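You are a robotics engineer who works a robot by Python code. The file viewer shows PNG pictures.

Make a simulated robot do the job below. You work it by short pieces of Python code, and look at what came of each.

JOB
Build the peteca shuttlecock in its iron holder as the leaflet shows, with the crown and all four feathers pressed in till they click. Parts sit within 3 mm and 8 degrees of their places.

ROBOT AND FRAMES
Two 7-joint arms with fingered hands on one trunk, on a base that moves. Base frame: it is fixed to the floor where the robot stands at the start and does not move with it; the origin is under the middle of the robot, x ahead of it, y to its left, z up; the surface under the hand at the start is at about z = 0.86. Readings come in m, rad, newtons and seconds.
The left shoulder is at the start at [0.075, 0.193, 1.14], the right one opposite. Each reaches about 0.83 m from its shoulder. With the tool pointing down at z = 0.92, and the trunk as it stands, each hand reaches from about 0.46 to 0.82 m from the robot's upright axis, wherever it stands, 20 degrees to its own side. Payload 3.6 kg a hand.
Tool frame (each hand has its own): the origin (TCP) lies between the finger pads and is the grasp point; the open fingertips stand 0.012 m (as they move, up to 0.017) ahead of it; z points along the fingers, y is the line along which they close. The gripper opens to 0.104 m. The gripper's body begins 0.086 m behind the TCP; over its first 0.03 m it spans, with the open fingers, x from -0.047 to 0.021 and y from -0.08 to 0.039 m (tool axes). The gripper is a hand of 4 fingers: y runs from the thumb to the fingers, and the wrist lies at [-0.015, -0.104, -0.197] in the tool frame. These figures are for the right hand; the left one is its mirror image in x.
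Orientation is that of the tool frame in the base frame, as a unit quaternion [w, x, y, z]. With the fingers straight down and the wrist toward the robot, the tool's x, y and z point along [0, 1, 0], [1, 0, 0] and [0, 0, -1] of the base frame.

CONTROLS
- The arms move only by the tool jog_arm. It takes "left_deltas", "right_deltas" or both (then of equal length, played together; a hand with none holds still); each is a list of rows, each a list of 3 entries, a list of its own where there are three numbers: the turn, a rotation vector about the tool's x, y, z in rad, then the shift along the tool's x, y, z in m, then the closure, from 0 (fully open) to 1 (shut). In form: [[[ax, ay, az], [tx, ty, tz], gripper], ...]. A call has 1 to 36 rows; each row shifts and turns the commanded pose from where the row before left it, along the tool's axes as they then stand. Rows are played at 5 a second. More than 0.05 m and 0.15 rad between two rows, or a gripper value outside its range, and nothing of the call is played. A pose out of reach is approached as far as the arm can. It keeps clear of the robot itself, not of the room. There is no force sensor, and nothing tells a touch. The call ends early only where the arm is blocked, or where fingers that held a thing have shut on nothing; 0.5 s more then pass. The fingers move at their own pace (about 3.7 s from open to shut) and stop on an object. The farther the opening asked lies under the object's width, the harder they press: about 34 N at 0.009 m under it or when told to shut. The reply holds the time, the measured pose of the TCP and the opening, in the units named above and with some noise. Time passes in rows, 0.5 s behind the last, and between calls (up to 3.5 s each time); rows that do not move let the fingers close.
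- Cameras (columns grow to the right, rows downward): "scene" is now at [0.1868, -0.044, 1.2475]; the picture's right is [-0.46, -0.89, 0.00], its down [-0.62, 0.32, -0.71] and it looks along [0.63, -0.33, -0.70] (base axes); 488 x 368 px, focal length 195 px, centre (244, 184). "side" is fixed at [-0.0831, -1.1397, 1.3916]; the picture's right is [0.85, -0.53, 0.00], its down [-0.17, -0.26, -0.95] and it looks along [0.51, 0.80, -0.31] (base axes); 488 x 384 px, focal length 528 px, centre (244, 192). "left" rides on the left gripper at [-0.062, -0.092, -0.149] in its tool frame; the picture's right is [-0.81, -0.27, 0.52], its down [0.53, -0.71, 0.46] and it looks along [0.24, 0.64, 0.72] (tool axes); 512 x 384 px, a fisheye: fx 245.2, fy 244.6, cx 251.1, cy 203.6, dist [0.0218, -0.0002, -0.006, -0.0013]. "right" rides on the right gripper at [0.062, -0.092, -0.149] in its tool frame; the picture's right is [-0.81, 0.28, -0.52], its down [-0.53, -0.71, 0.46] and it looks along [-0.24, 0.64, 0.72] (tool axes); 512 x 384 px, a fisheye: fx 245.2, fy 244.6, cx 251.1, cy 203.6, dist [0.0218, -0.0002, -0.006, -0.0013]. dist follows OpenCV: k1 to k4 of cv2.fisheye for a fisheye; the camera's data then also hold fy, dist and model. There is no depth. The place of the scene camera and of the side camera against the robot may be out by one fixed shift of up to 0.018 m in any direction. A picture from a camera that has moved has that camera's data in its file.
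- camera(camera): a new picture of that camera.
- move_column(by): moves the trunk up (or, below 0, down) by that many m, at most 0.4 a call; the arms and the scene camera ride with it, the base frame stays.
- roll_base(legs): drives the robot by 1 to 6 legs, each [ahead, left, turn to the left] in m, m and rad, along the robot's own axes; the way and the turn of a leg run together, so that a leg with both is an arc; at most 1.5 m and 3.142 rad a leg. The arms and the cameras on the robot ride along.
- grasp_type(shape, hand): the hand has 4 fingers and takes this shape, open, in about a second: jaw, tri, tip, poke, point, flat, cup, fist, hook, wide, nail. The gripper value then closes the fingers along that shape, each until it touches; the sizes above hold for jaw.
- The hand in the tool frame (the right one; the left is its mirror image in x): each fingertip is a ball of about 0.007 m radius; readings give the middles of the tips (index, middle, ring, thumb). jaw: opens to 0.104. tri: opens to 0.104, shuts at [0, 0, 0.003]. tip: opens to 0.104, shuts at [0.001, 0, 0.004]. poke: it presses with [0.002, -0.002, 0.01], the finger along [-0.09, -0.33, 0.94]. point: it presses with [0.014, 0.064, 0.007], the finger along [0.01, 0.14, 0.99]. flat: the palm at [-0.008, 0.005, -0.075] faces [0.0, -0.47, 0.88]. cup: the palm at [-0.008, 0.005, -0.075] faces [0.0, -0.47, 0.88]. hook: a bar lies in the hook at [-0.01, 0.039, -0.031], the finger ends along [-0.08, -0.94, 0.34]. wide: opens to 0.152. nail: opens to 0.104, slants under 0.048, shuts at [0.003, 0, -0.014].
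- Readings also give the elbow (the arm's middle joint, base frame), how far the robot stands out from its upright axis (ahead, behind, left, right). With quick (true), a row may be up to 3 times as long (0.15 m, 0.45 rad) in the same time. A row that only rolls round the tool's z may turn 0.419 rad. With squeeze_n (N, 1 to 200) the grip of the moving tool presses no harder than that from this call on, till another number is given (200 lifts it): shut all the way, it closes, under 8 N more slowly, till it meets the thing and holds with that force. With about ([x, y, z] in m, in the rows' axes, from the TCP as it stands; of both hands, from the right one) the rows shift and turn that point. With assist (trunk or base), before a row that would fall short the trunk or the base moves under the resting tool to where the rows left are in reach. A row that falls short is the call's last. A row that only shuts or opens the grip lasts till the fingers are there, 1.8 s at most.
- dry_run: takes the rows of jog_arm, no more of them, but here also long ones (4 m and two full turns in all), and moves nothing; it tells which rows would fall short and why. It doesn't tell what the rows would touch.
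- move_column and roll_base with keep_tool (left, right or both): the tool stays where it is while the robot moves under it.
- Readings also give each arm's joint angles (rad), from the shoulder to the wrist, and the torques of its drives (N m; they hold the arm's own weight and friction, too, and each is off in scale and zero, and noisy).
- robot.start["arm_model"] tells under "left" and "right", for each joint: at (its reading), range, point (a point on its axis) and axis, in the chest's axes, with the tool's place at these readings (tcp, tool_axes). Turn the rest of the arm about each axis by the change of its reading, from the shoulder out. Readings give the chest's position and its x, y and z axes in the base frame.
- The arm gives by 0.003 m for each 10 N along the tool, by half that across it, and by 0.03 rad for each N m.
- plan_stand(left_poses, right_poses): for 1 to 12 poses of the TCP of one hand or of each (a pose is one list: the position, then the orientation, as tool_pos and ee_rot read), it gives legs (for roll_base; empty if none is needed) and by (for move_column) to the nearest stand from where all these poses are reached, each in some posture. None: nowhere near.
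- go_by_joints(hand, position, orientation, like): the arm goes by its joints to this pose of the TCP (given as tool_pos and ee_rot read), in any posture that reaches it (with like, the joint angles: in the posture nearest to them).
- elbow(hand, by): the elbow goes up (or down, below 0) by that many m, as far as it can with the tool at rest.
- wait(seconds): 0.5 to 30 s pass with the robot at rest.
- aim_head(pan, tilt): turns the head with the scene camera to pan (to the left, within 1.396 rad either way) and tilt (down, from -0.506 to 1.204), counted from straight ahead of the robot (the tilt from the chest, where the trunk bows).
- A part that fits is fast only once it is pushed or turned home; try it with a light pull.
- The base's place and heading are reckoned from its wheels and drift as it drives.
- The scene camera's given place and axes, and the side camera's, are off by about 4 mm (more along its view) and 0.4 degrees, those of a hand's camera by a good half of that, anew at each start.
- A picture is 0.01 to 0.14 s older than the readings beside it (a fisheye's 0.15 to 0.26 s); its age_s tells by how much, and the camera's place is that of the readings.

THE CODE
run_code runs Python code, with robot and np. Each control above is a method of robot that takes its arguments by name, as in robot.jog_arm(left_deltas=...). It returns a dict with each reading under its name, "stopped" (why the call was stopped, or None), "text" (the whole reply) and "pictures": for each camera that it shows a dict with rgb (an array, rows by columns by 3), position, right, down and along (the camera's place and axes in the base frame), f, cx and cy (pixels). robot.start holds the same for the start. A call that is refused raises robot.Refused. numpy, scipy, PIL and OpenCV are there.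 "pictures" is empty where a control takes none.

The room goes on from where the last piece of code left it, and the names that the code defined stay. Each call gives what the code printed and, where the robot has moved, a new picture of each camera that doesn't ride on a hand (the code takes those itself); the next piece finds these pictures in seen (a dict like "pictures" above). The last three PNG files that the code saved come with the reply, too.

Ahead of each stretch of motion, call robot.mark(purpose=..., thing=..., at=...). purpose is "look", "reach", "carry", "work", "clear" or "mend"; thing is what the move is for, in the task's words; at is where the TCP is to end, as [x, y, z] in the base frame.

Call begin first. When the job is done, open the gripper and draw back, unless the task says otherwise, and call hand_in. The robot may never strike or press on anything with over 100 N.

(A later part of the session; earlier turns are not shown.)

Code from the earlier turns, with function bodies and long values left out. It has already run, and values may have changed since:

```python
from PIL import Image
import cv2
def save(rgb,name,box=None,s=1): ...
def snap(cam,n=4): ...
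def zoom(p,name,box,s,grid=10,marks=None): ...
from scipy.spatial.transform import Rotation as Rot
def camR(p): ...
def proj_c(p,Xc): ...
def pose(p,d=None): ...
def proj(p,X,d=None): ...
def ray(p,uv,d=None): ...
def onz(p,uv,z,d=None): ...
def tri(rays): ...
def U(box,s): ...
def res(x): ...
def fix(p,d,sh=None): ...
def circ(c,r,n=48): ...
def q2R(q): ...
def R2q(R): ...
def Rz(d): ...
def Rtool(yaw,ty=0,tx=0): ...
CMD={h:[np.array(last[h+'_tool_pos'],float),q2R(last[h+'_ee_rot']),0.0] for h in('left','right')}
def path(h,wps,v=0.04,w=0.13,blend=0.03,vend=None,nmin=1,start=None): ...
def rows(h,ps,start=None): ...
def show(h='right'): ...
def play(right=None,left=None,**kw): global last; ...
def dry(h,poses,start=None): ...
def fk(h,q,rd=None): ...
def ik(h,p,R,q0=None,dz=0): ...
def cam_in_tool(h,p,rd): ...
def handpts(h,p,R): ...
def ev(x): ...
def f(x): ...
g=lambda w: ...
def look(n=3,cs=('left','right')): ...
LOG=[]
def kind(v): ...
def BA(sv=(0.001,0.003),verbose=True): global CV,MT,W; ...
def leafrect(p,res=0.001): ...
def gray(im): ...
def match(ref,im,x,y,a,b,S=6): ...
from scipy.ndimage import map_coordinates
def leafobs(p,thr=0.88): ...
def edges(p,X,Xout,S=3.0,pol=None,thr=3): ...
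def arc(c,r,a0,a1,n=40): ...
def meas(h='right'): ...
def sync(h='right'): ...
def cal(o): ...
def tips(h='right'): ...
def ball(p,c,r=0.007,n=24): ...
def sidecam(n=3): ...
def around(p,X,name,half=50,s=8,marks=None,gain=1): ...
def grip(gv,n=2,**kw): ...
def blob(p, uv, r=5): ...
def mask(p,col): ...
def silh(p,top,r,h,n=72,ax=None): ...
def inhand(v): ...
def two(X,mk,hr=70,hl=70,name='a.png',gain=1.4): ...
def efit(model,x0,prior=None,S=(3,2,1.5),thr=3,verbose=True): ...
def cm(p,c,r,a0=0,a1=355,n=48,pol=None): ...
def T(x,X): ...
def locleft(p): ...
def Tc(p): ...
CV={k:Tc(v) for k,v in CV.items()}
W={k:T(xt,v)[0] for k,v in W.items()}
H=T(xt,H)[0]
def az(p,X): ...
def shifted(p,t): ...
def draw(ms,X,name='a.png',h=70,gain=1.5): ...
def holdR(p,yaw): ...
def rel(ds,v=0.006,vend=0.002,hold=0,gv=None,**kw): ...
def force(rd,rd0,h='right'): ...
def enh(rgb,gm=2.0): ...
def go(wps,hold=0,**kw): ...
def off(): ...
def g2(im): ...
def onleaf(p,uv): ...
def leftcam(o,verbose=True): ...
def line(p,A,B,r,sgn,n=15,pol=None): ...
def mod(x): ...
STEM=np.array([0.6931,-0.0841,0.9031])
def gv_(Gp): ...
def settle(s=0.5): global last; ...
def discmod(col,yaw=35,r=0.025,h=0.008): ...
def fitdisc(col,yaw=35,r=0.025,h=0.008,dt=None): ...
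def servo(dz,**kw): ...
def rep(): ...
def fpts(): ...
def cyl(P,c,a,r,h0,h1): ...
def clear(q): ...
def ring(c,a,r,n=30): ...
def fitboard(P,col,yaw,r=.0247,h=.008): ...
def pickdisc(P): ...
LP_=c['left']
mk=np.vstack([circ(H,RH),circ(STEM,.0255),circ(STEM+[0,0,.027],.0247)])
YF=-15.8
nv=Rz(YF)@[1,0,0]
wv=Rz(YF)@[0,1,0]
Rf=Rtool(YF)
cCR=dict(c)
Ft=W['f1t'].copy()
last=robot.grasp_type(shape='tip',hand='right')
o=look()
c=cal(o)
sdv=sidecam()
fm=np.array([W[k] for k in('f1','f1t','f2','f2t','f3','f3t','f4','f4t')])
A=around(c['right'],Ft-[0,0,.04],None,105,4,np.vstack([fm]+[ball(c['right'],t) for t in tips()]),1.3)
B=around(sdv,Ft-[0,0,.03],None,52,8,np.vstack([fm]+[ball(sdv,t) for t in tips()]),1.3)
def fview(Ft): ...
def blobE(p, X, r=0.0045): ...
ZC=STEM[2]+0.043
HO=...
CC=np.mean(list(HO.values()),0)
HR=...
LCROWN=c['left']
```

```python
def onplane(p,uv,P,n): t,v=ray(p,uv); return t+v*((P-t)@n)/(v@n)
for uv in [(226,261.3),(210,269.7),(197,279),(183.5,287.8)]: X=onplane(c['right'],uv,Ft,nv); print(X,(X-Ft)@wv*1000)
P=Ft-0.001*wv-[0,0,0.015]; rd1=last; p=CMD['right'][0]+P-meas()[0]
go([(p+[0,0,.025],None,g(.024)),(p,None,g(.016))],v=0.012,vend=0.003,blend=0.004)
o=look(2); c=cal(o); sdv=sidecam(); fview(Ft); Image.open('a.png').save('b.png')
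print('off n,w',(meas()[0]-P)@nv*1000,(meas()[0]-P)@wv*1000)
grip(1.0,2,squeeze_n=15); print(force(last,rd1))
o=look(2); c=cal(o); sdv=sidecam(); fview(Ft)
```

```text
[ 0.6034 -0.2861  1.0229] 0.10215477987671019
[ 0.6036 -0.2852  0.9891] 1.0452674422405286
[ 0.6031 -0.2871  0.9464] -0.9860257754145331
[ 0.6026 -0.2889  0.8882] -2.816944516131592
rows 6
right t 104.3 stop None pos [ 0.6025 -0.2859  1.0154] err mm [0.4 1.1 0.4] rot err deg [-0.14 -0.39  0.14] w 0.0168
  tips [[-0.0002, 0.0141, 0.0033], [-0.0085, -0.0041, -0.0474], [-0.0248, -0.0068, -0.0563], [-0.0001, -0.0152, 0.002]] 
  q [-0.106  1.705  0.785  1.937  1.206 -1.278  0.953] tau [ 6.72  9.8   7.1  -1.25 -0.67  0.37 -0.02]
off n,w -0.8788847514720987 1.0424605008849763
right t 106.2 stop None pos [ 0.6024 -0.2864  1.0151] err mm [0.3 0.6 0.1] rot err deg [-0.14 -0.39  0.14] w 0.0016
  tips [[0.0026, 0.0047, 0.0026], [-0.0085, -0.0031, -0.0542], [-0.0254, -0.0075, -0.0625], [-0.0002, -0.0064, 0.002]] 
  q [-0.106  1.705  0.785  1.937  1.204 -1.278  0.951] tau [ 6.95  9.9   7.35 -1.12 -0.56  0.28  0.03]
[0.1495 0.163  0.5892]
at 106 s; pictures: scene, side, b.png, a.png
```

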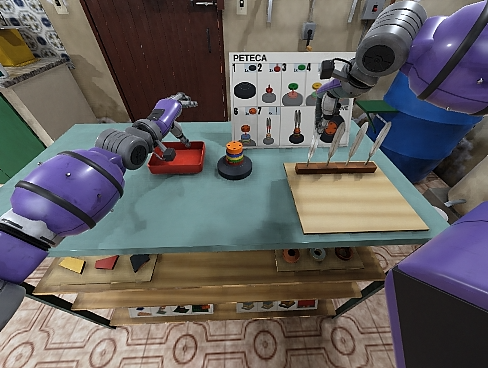

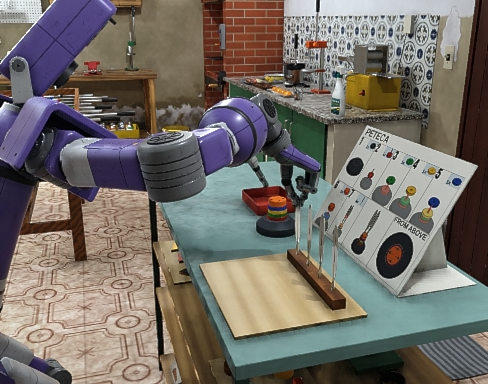

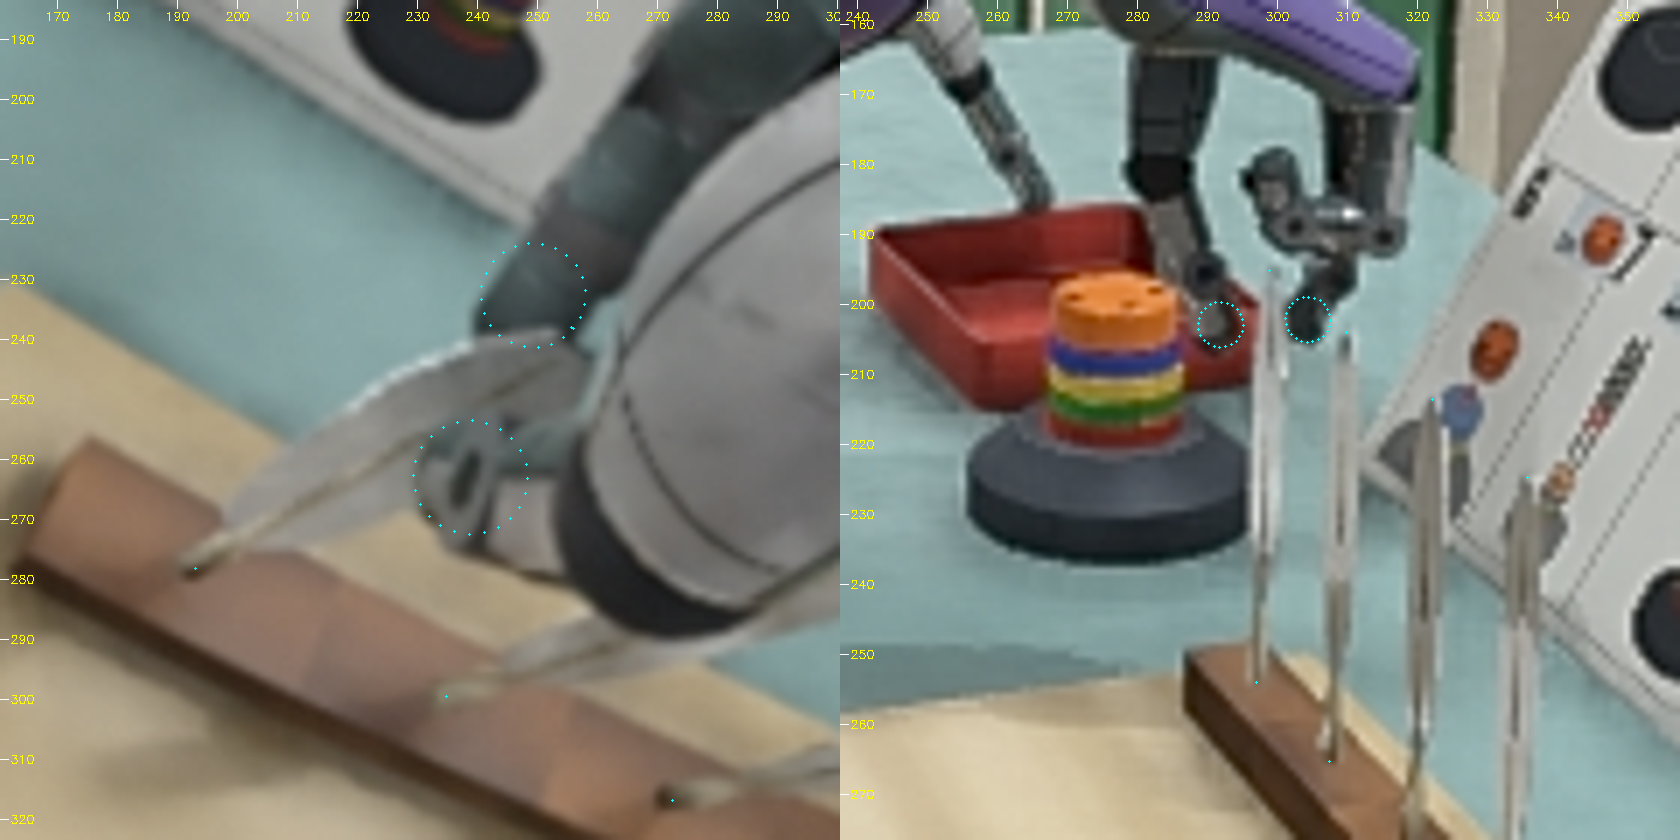

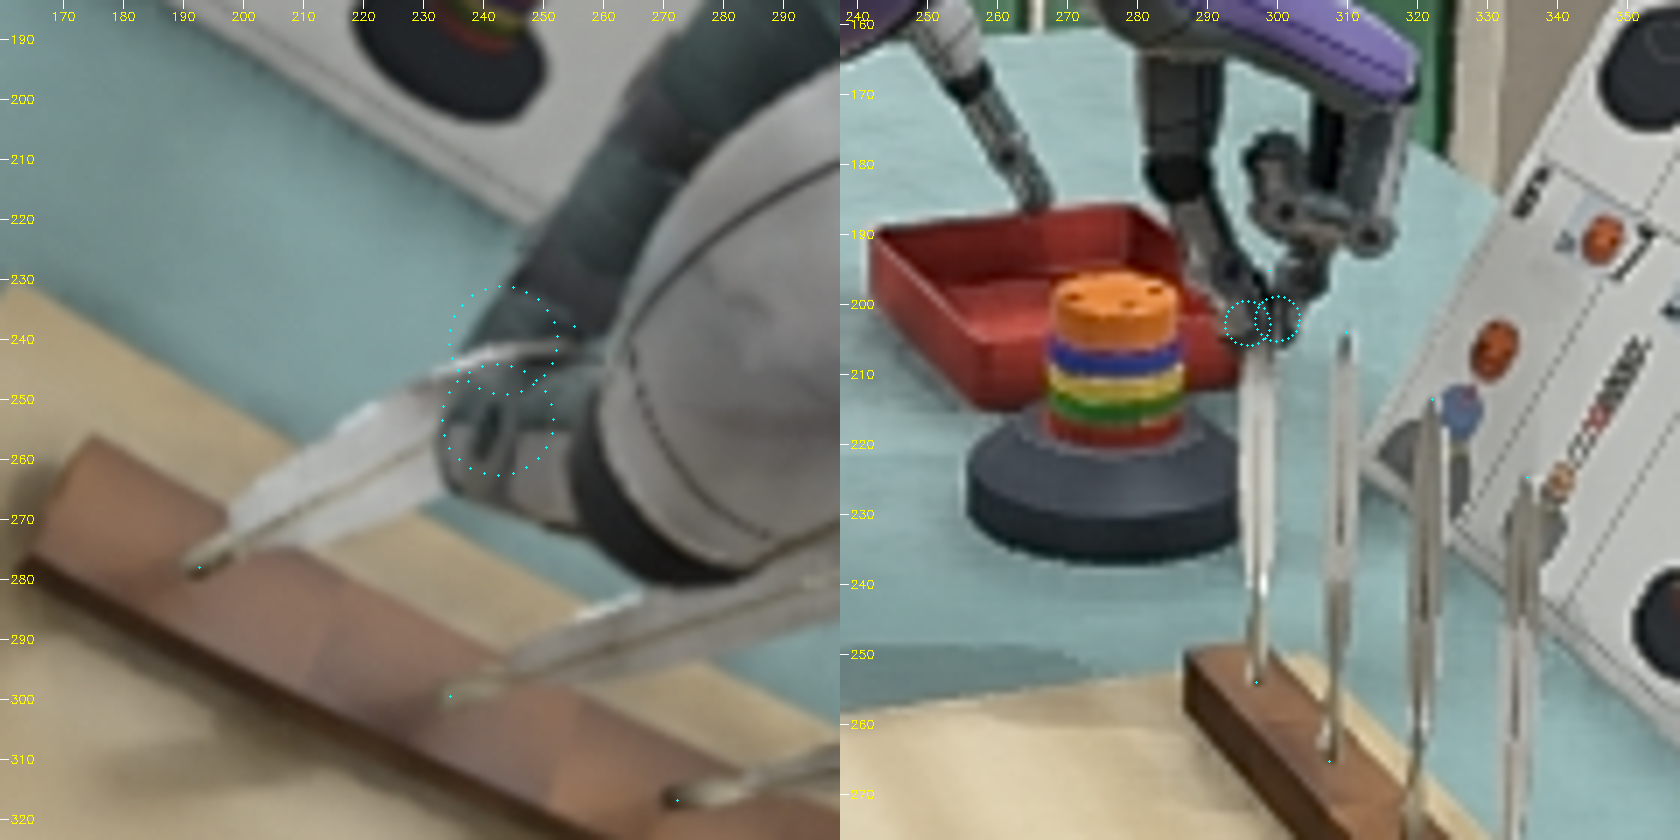

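```python
robot.mark(purpose='carry',thing='first feather',at=(HO['B']+[0,0,0.13]).tolist())
rel([(0,0,35)],v=0.008,vend=0.006); print(force(last,rd1))
o=look(2); c=cal(o); sdv=sidecam(); fview(Ft+[0,0,.02])
```

```text
right t 107.8 stop None pos [ 0.6029 -0.286   1.0493] err mm [ 0.8  1.  -0.7] rot err deg [-0.04 -0.32  0.05] w 0.0016
  tips [[0.0026, 0.0047, 0.0026], [-0.0093, -0.0035, -0.058], [-0.0249, -0.0051, -0.0651], [-0.0002, -0.0064, 0.002]] 
  q [-0.054  1.74   0.815  1.902  1.272 -1.335  0.915] tau [ 7.03 11.04  7.27 -1.62 -0.52  0.26 -0.01]
[0.3982 0.0755 0.0941]
at 108 s; pictures: scene, side, a.png
```

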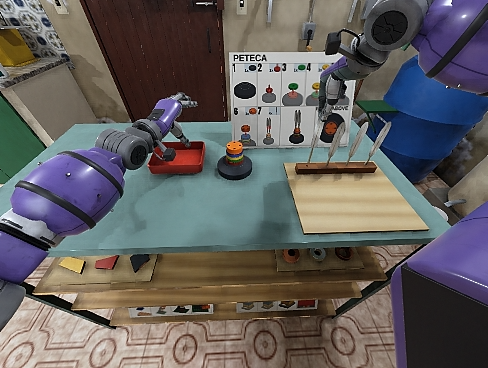

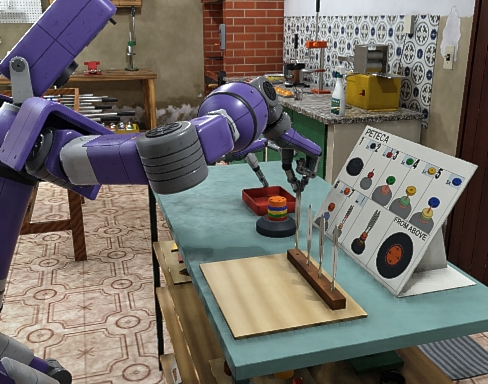

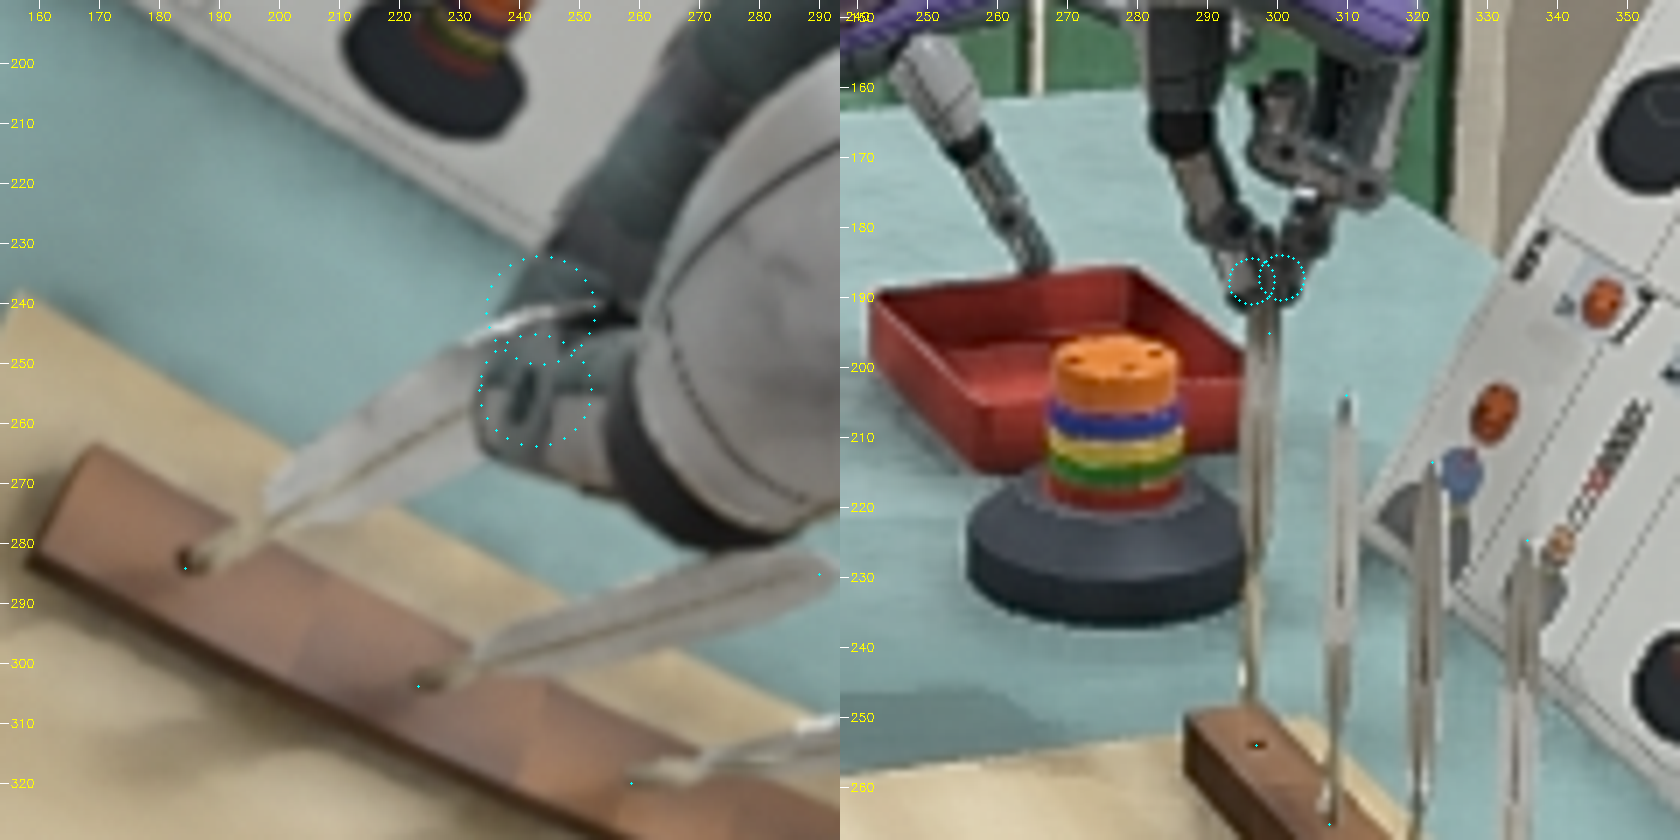

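```python
ZC=0.9468
def holes(pl,keys='ABCD'):
    return {k:blobE(pl,HO[k],0.0052) for k in keys}
HO={k:blobE(LCROWN,onz(LCROWN,proj(LCROWN,v)[0],ZC),0.0052) for k,v in HO.items()}; CC=np.mean(list(HO.values()),0); print(CC,np.linalg.norm(HO['A']-HO['B']))
ft_=np.array([0,-0.0015,0.146])
tg=HO['B']+[0,0,0.012]-Rf@ft_
p0=CMD['right'][0]
go([(p0+[0.01,0.04,0.05],None,None),(tg+[0,0,0.02],Rf,None),(tg,Rf,None)],v=0.03,blend=0.02,vend=0.003); settle(); show()
o=look(4); c=cal(o); c['left']=leftcam(o); sdv=sidecam()
def fv2(marks=None,pr=None):
    pr=pr or c['right']; mk_=np.vstack([circ(v,.003,8) for v in HO.values()]+([] if marks is None else [marks]))
    A=around(pr,CC+[0,0,.03],None,42,10,mk_,1.2);B=around(c['left'],CC+[0,0,.02],None,42,10,mk_,1.4)
    Image.fromarray(np.hstack([A,B])).save('a.png')
    A=around(c['left'],CC+[0,0,.075],None,140,3,marks,1.3);B=around(sdv,CC+[0,0,.075],None,60,7,marks,1.3)
    Image.fromarray(np.hstack([A,B])).save('b.png')
fv2(np.array([inhand(ft_*s) for s in(0,.5,1)]))
```

```text
[ 0.6923 -0.0852  0.9468] 0.03217670348351551
rows 13
right t 110.7 stop None pos [ 0.6783 -0.0804  1.1047] err mm [-0.   0.8 -0.1] rot err deg [ 0.02 -0.41  0.05] w 0.0017
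  tips [[0.0026, 0.0047, 0.0026], [-0.0087, -0.0015, -0.059], [-0.0255, -0.0045, -0.0657], [-0.0002, -0.0064, 0.002]] 
  q [-0.307  2.435  0.993  1.597  1.496 -1.288  1.258] tau [10.95  3.26  6.49 -3.09 -0.75  0.23  0.03]
right t 111.2 stop None pos [ 0.6783 -0.0803  1.1048] err mm [-0.   0.9  0. ] rot err deg [ 0.02 -0.41  0.05] w 0.0017
  tips [[0.0026, 0.0047, 0.0026], [-0.0087, -0.0015, -0.059], [-0.0255, -0.0045, -0.0657], [-0.0002, -0.0064, 0.002]] 
  q [-0.307  2.435  0.993  1.599  1.494 -1.288  1.258] tau [11.09  3.54  6.5  -3.31 -0.69  0.17  0.02]
left cam 13 [ 0.17 -0.3  -0.64 -1.66  0.93  0.3 ] med 0.05280000000000001
at 111 s; pictures: scene, side, a.png, b.png
```

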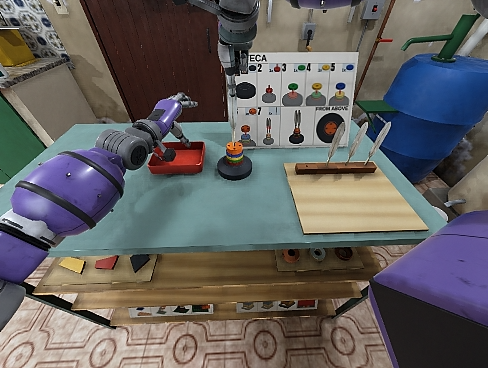

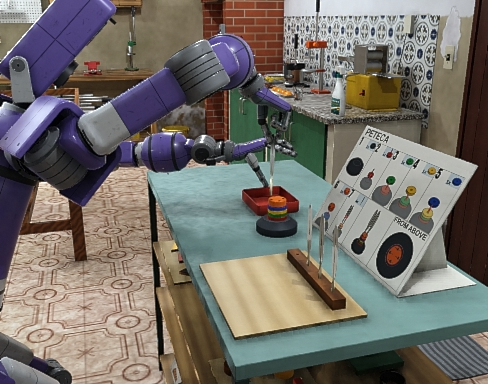

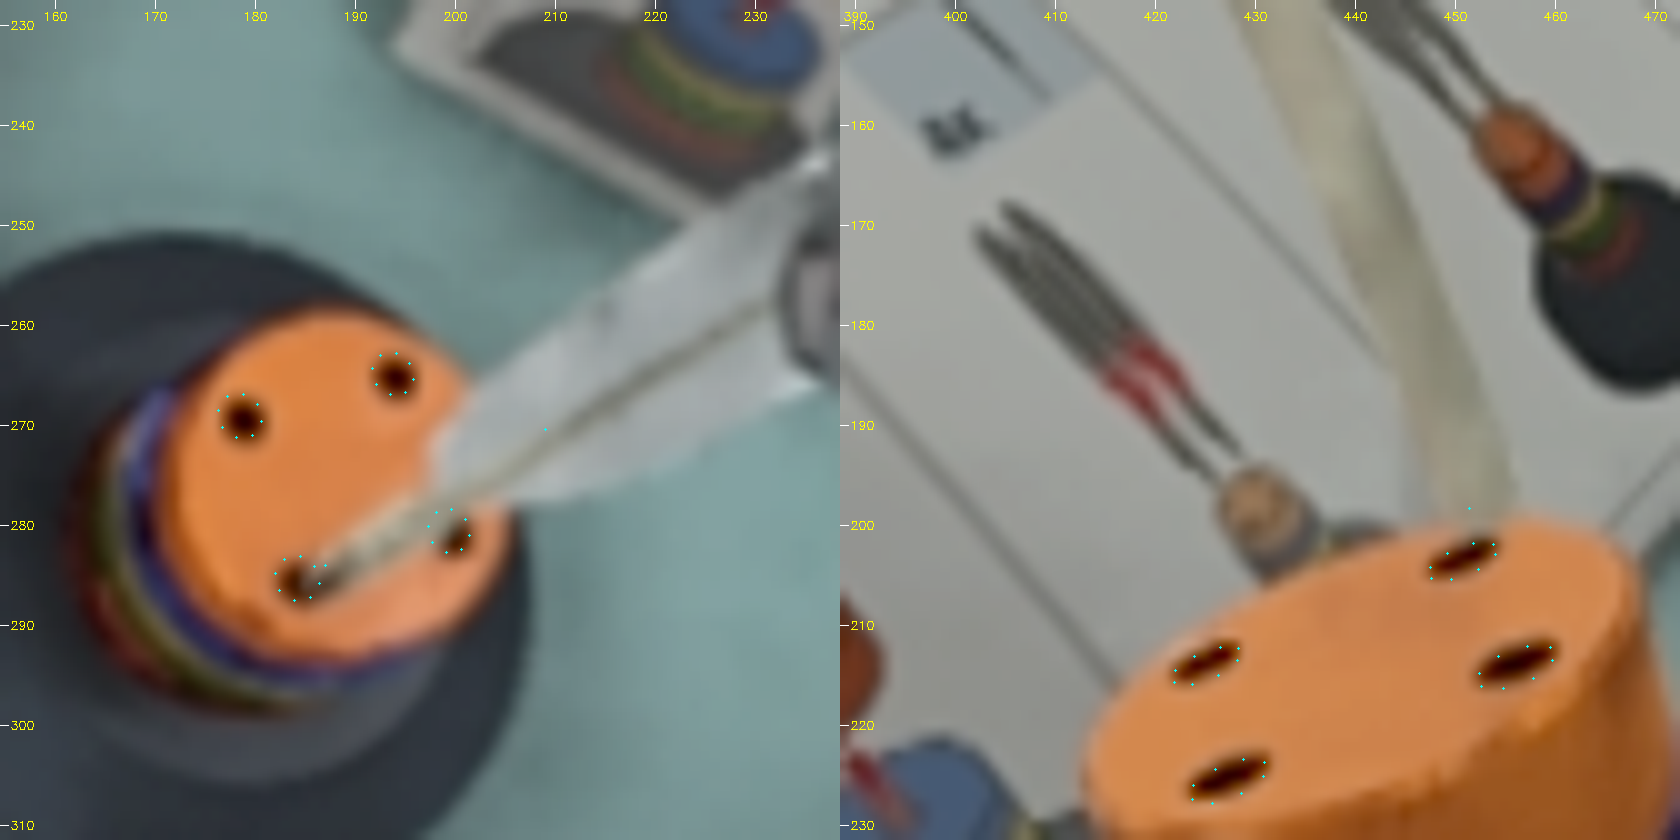

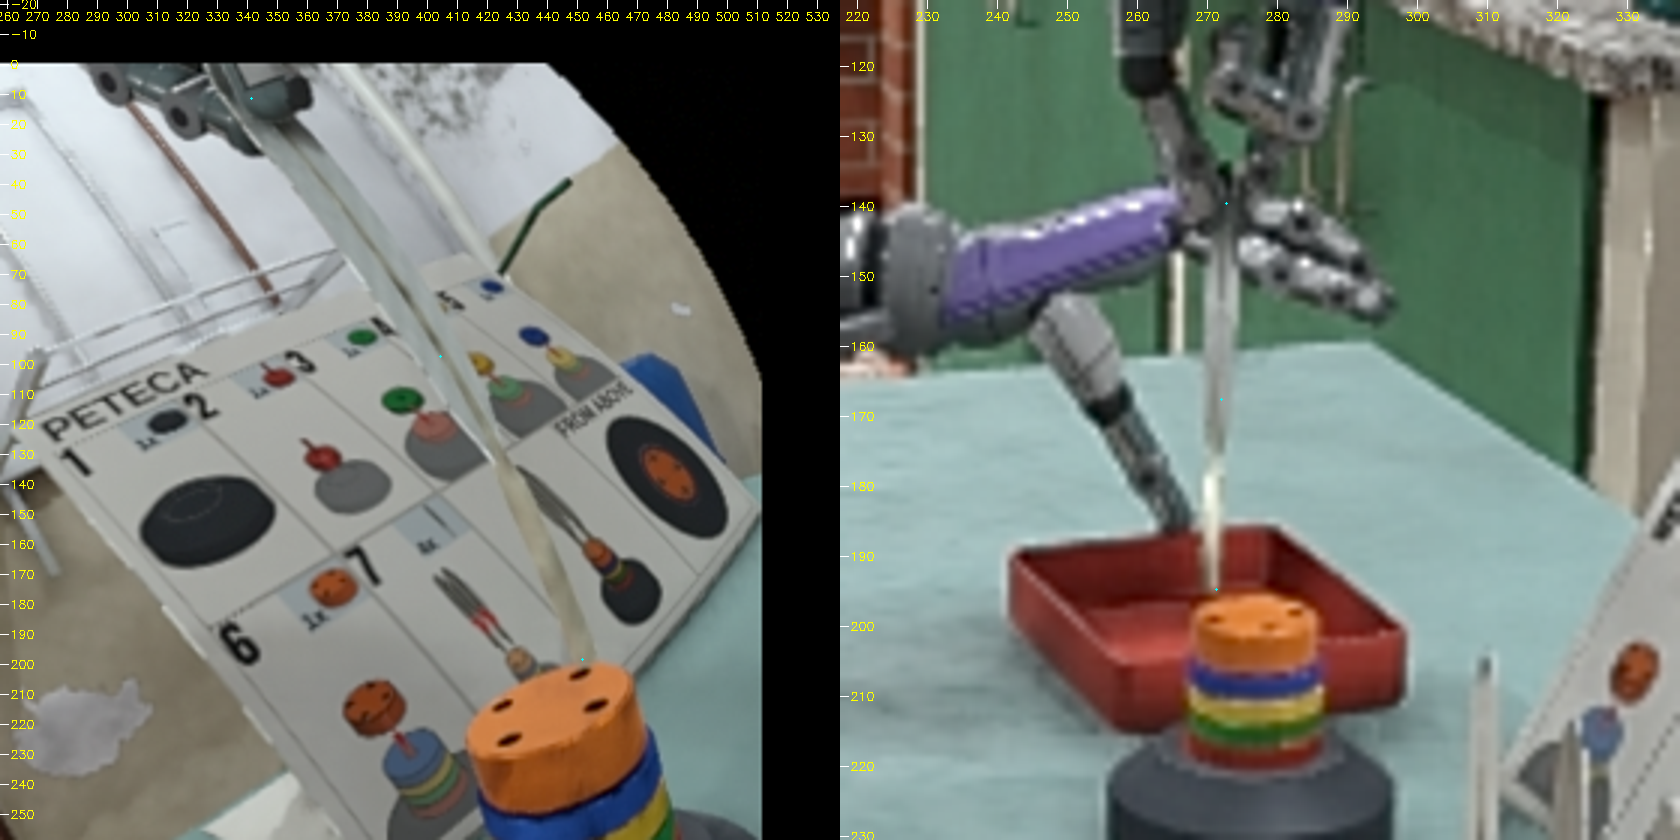

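```python
def planeimg(p,O,ex,ez,xr=(-.025,.025),zr=(-0.005,.165),res=0.0002):
    a,b=np.meshgrid(np.arange(*xr,res),np.arange(zr[1],zr[0],-res)); X=O+a[...,None]*ex+b[...,None]*ez
    uv=proj(p,X.reshape(-1,3)).reshape(*a.shape,2).astype(np.float32); im=cv2.remap(p['rgb'],uv[...,0],uv[...,1],cv2.INTER_CUBIC)
    for z in np.arange(0,zr[1],.01):
        for x_ in(-.01,0,.01): cv2.circle(im,(int((x_-xr[0])/res),int((zr[1]-z)/res)),1,(0,255,255),-1)
    return im
def facing(p,O): d=np.cross([0,0,1.],p['position']-O); return d/np.linalg.norm(d)
tip=inhand(ft_); ez=np.array([0,0,1.])
pre=cal(LOG[-5])['right']; pre2=cal(LOG[-4])['right']; O1=np.array([Ft[0],Ft[1],0.8695])
ims=[planeimg(pre,O1,wv,ez),planeimg(CV['left'],O1,wv,ez),planeimg(CV['right'],O1,wv,ez),planeimg(c['right'],tip,wv,ez),planeimg(c['left'],tip,wv,ez),planeimg(c['left'],tip,facing(c['left'],tip),ez),planeimg(sdv,tip,facing(sdv,tip),ez)]
Image.fromarray(np.hstack(ims)).save('a.png')
print([az(p_,tip) for p_ in(c['right'],c['left'],sdv)])
```

```text
[np.float64(130.51702080125676), np.float64(115.19009317142391), np.float64(-125.70012201283151)]
at 111 s; pictures: a.png
```

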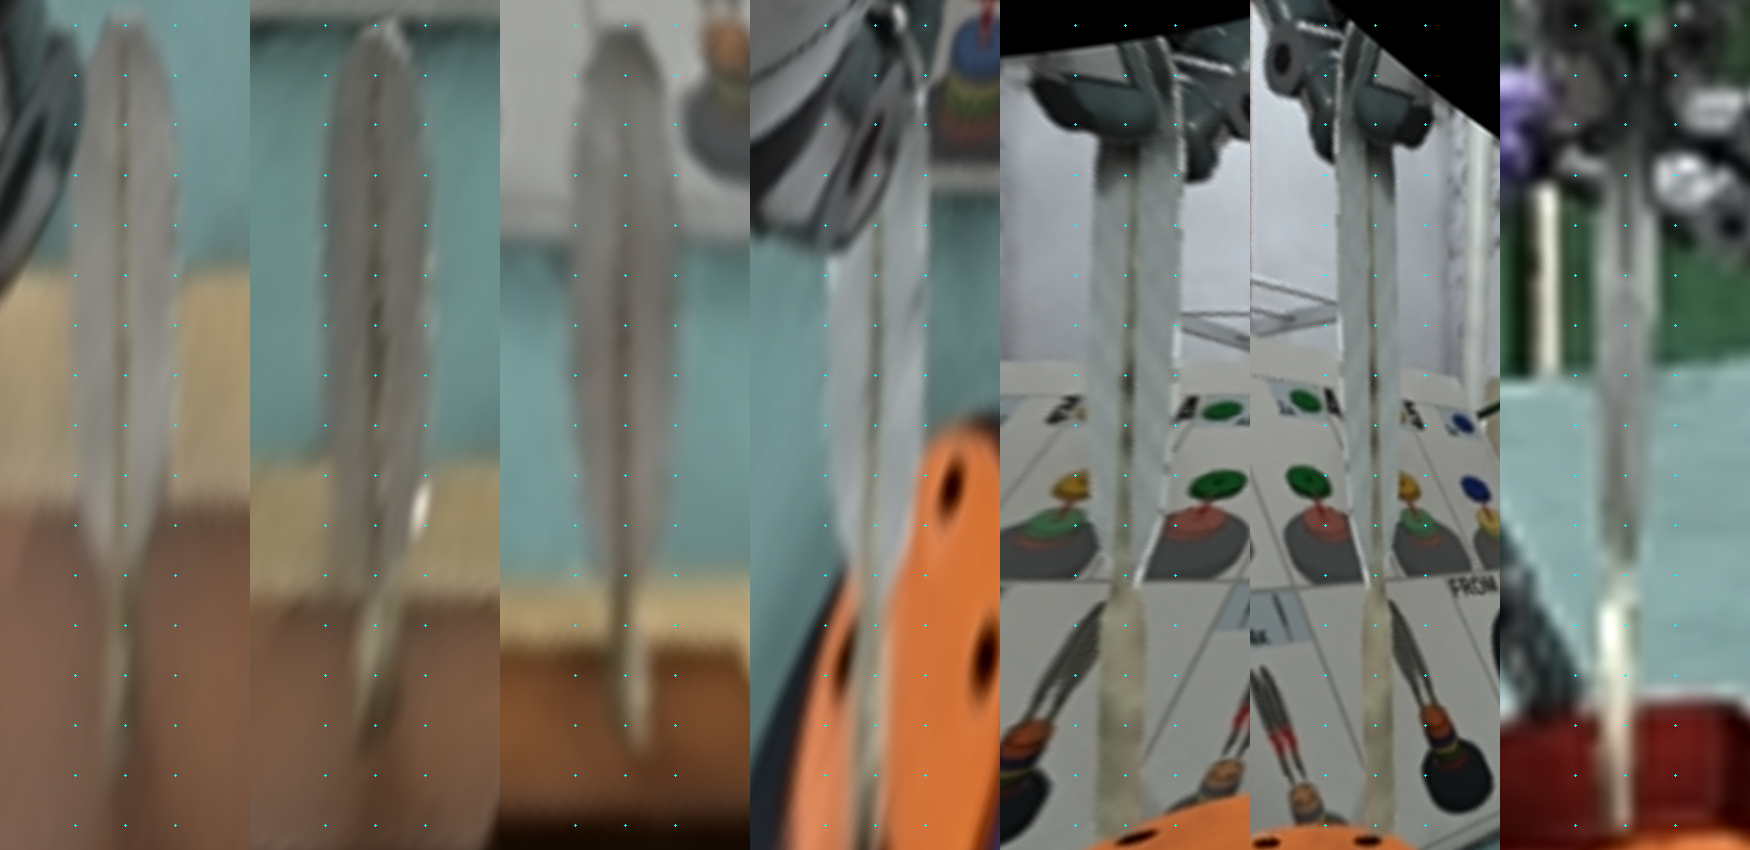

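```python
def sideloc(sdv):
    # shift the side camera sideways so that the stack's outline matches the map
    f=facing(sdv,CC)
    mod=lambda x:[line(shifted(sdv,f*x[0]),CC-[0,0,.014],CC-[0,0,.003],.0225+x[1],s,8,[-.5,-1,0] ) for s in(1,-1)]
    x=efit(mod,[0,0],S=(1.5,1),verbose=False); print('side shift',x*1000); return shifted(sdv,f*x[0])
def rightloc(pr,keys):
    d=np.mean([HO[k]-blobE(pr,HO[k],0.0052) for k in keys],0); print('right shift',(d*1000).round(2)); return shifted(pr,d)
def strip(p,O,z0,z1,hw=.008,res=.00005):
    ex=facing(p,O); a,b=np.meshgrid(np.arange(-hw,hw,res),np.arange(z1,z0,-res)); X=O+a[...,None]*ex+b[...,None]*ez
    uv=proj(p,X.reshape(-1,3)).reshape(*a.shape,2).astype(np.float32); im=cv2.remap(p['rgb'],uv[...,0],uv[...,1],cv2.INTER_CUBIC)
    for z in np.arange(np.ceil(z0/.005)*.005,z1,.005):
        for x_ in(-.0027,0,.0027): cv2.circle(im,(int((x_+hw)/res),int((z1-z)/res)),2 if abs(z)<1e-6 else 1,(0,255,255),-1)
    return im
def fmeas(k,keys,n=4):
    global o,c,sdv
    o=look(n); c=cal(o); c['left']=leftcam(o,False); sdv=sideloc(sidecam(6))
    if keys:
        c['right']=rightloc(c['right'],keys); print('left holes',[((blobE(c['left'],HO[j],.0052)-HO[j])*1000).round(1)[:2].tolist() for j in keys])
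    Image.fromarray(np.hstack([strip(p_,HO[k],-.006,.042) for p_ in(c['right'],c['left'],sdv)]+[around(c['left'],CC+[0,0,.012],None,40,12,np.vstack([circ(v,.003,8) for v in HO.values()]),1.3)])).save('a.png')
    print('facing',[facing(p_,HO[k]).round(2)[:2].tolist() for p_ in(c['right'],c['left'],sdv)])
def solve(k,r,l,s):
    A=np.array([facing(p_,HO[k])[:2] for p_ in(c['right'],c['left'],sdv)]); w=np.array([1,2,1.]); return np.linalg.lstsq(A*w[:,None],np.array([r,l,s])*w,rcond=None)[0]
fmeas('B','AC')
```

```text
side shift [1.0732 1.4327]
right shift [ 0.57  0.65 -0.  ]
left holes [[0.4, -0.9], [0.4, -0.9]]
facing [[-0.76, -0.65], [-0.9, -0.43], [0.81, -0.58]]
at 111 s; pictures: a.png
```

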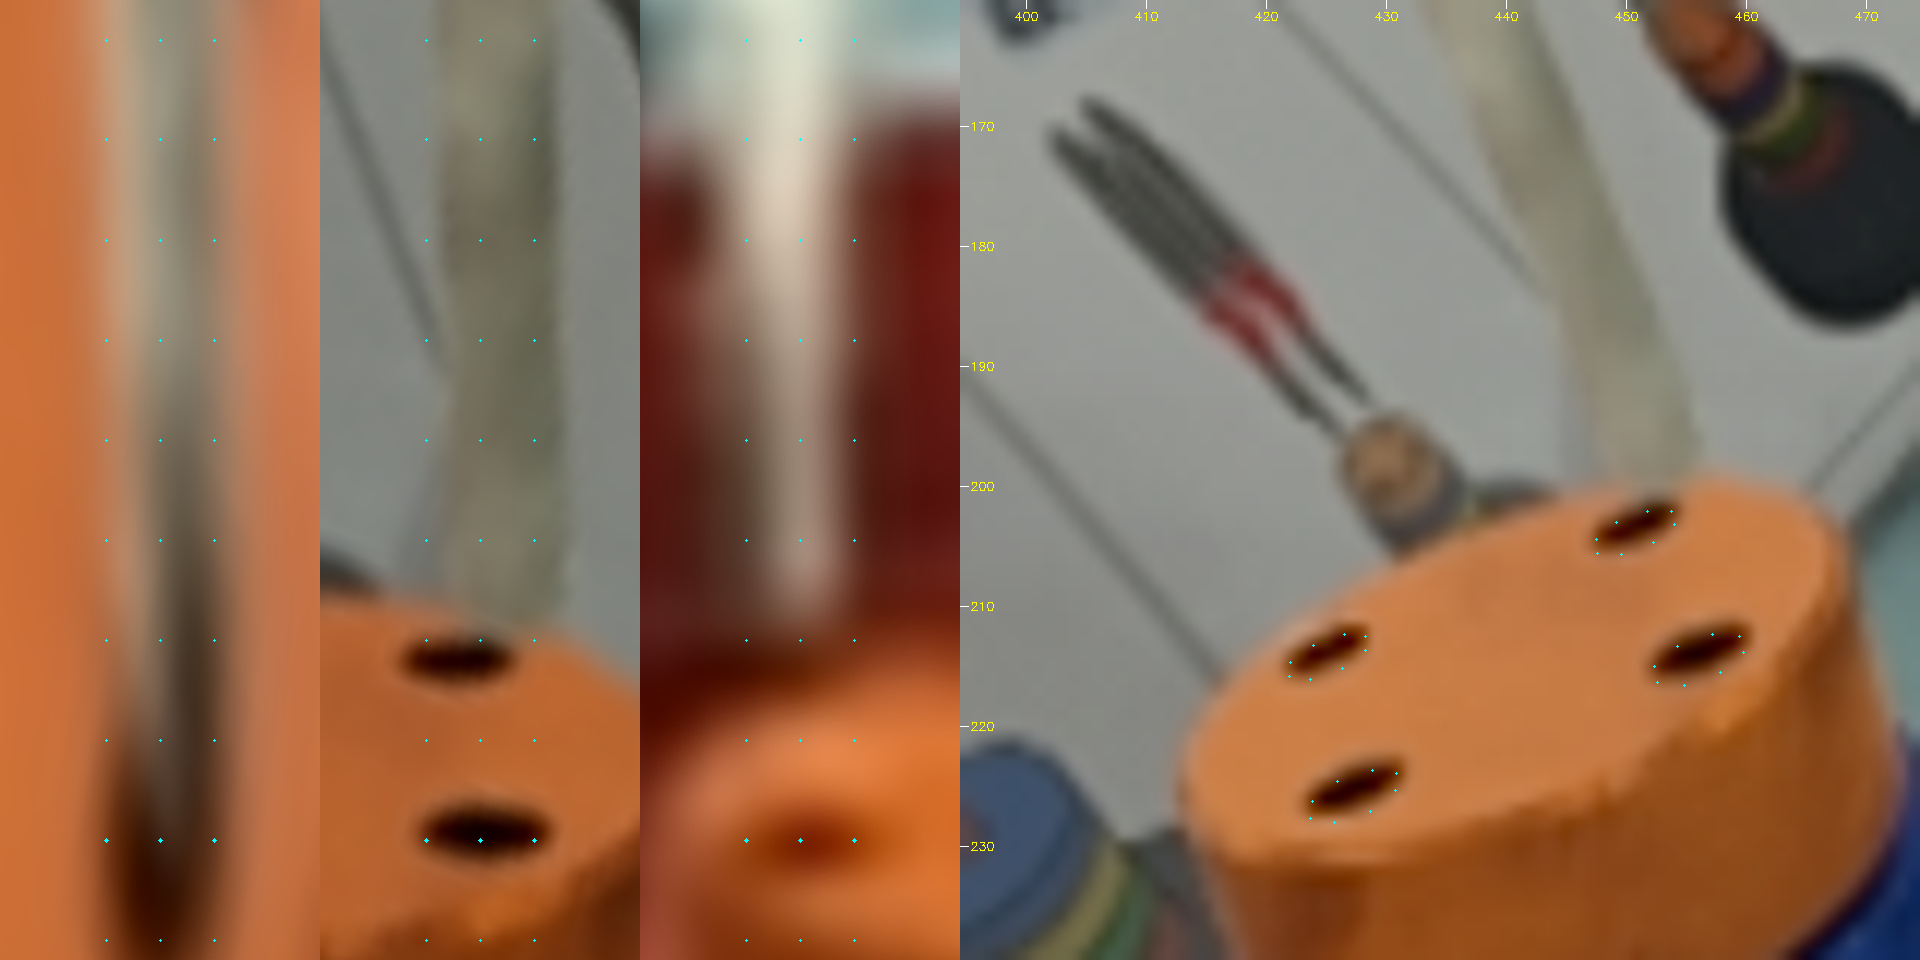

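```python
def fmove(tipnow,d,yaw=0,tilt=(0,0),v=0.003,**kw):
    # shift the tip by d (mm) and turn the hand about the tip
    p,R,_=CMD['right']; Q=Rot.from_rotvec(np.radians([tilt[0],tilt[1],yaw])).as_matrix(); arm=meas()[0]-tipnow
    return go([(p+np.array(d)/1000.+Q@arm-arm,Q@R,None)],v=v,w=0.06,vend=0.002,**kw)
e=solve('B',0.9,1.25,-1.5); print(e)
tipnow=HO['B']+np.r_[e,10.5]/1000; rd0=last
fmove(tipnow,[-e[0],-e[1],-7],yaw=-9); settle(); show()
fmeas('B','AC')
```

```text
[-1.5652  0.4076]
rows 4
right t 112.5 stop None pos [ 0.682  -0.0813  1.0962] err mm [ 2.1  0.8 -1.6] rot err deg [-0.13 -0.22  0.27] w 0.0017
  tips [[0.0026, 0.0047, 0.0026], [-0.0087, -0.0015, -0.059], [-0.0255, -0.0045, -0.0657], [-0.0002, -0.0064, 0.002]] 
  q [-0.342  2.477  1.004  1.569  1.468 -1.368  1.414] tau [11.3   3.78  6.31 -3.27 -0.72  0.1  -0.01]
right t 113.0 stop None pos [ 0.6817 -0.0812  1.0962] err mm [ 1.8  0.9 -1.6] rot err deg [-0.03 -0.16  0.11] w 0.001
  tips [[0.0044, 0.0044, 0.0034], [-0.0087, -0.0015, -0.059], [-0.0255, -0.0045, -0.0657], [0.0011, -0.0053, 0.0021]] 
  q [-0.342  2.477  1.004  1.569  1.468 -1.368  1.412] tau [11.6   3.37  6.39 -3.26 -0.72  0.13  0.01]
side shift [1.0753 1.4321]
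right shift [ 0.38  0.46 -0.  ]
left holes [[0.1, -0.3], [0.2, -0.3]]
facing [[-0.86, -0.5], [-0.9, -0.43], [0.81, -0.58]]
at 113 s; pictures: scene, side, a.png
```

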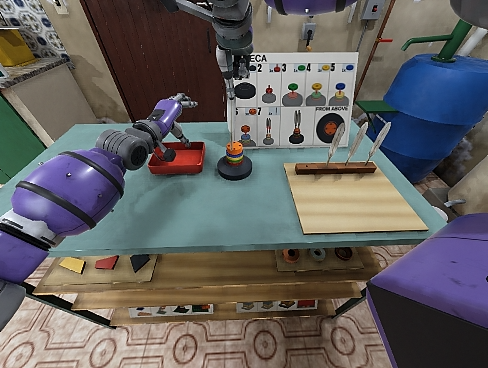

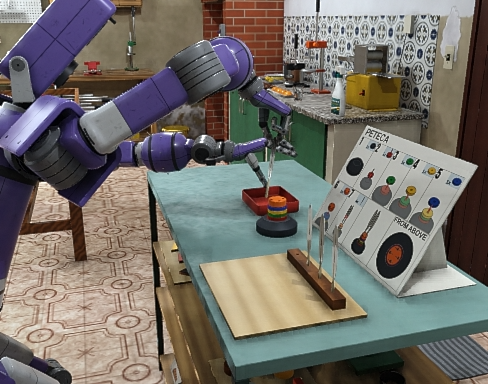

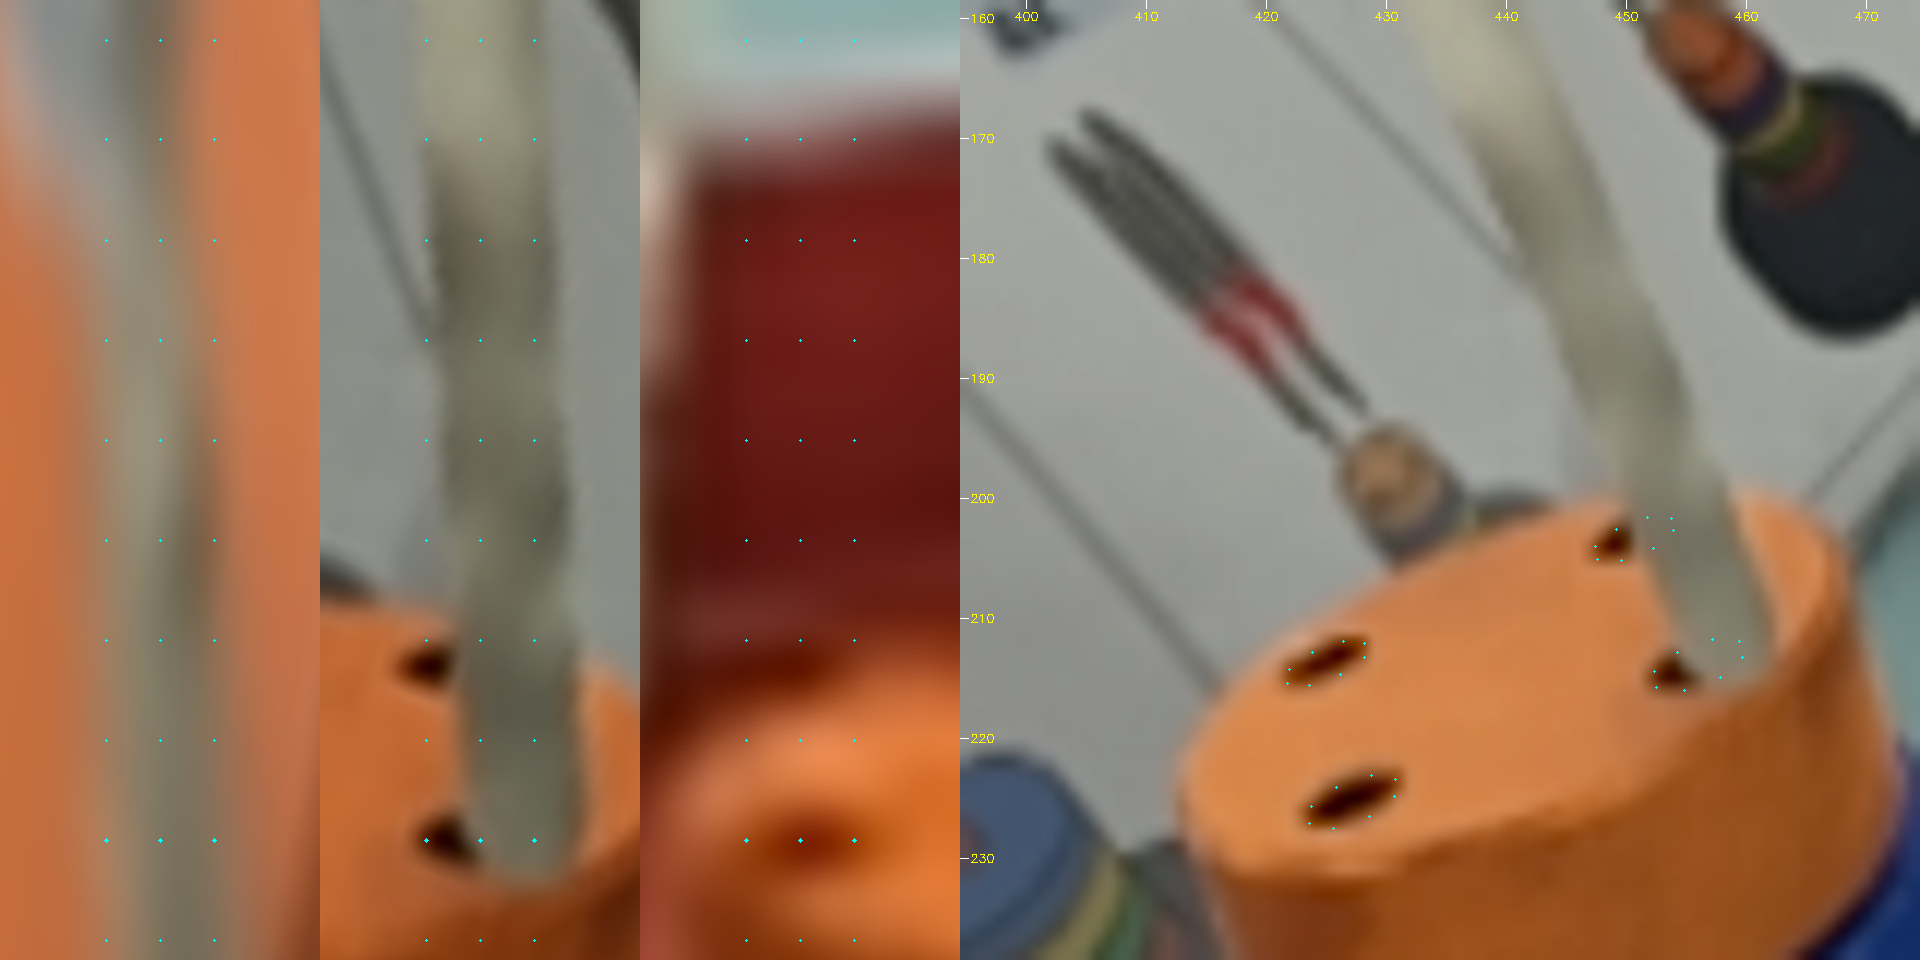

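```python
fv2(np.array([inhand(ft_*s) for s in(0,.5,1)]))
A=zoom(enh(LOG[-2]['right']['rgb'],1.5),None,(160,215,280,305),7);B=zoom(enh(LOG[-1]['right']['rgb'],1.5),None,(160,215,280,305),7)
A2=zoom(enh(LOG[-2]['left']['rgb'],1.5),None,(275,0,395,70),7);B2=zoom(enh(LOG[-1]['left']['rgb'],1.5),None,(275,0,395,70),7)
Image.fromarray(np.vstack([np.hstack([A,B]),np.hstack([A2,B2])])).save('c.png')
```

```text
at 113 s; pictures: a.png, b.png, c.png
```

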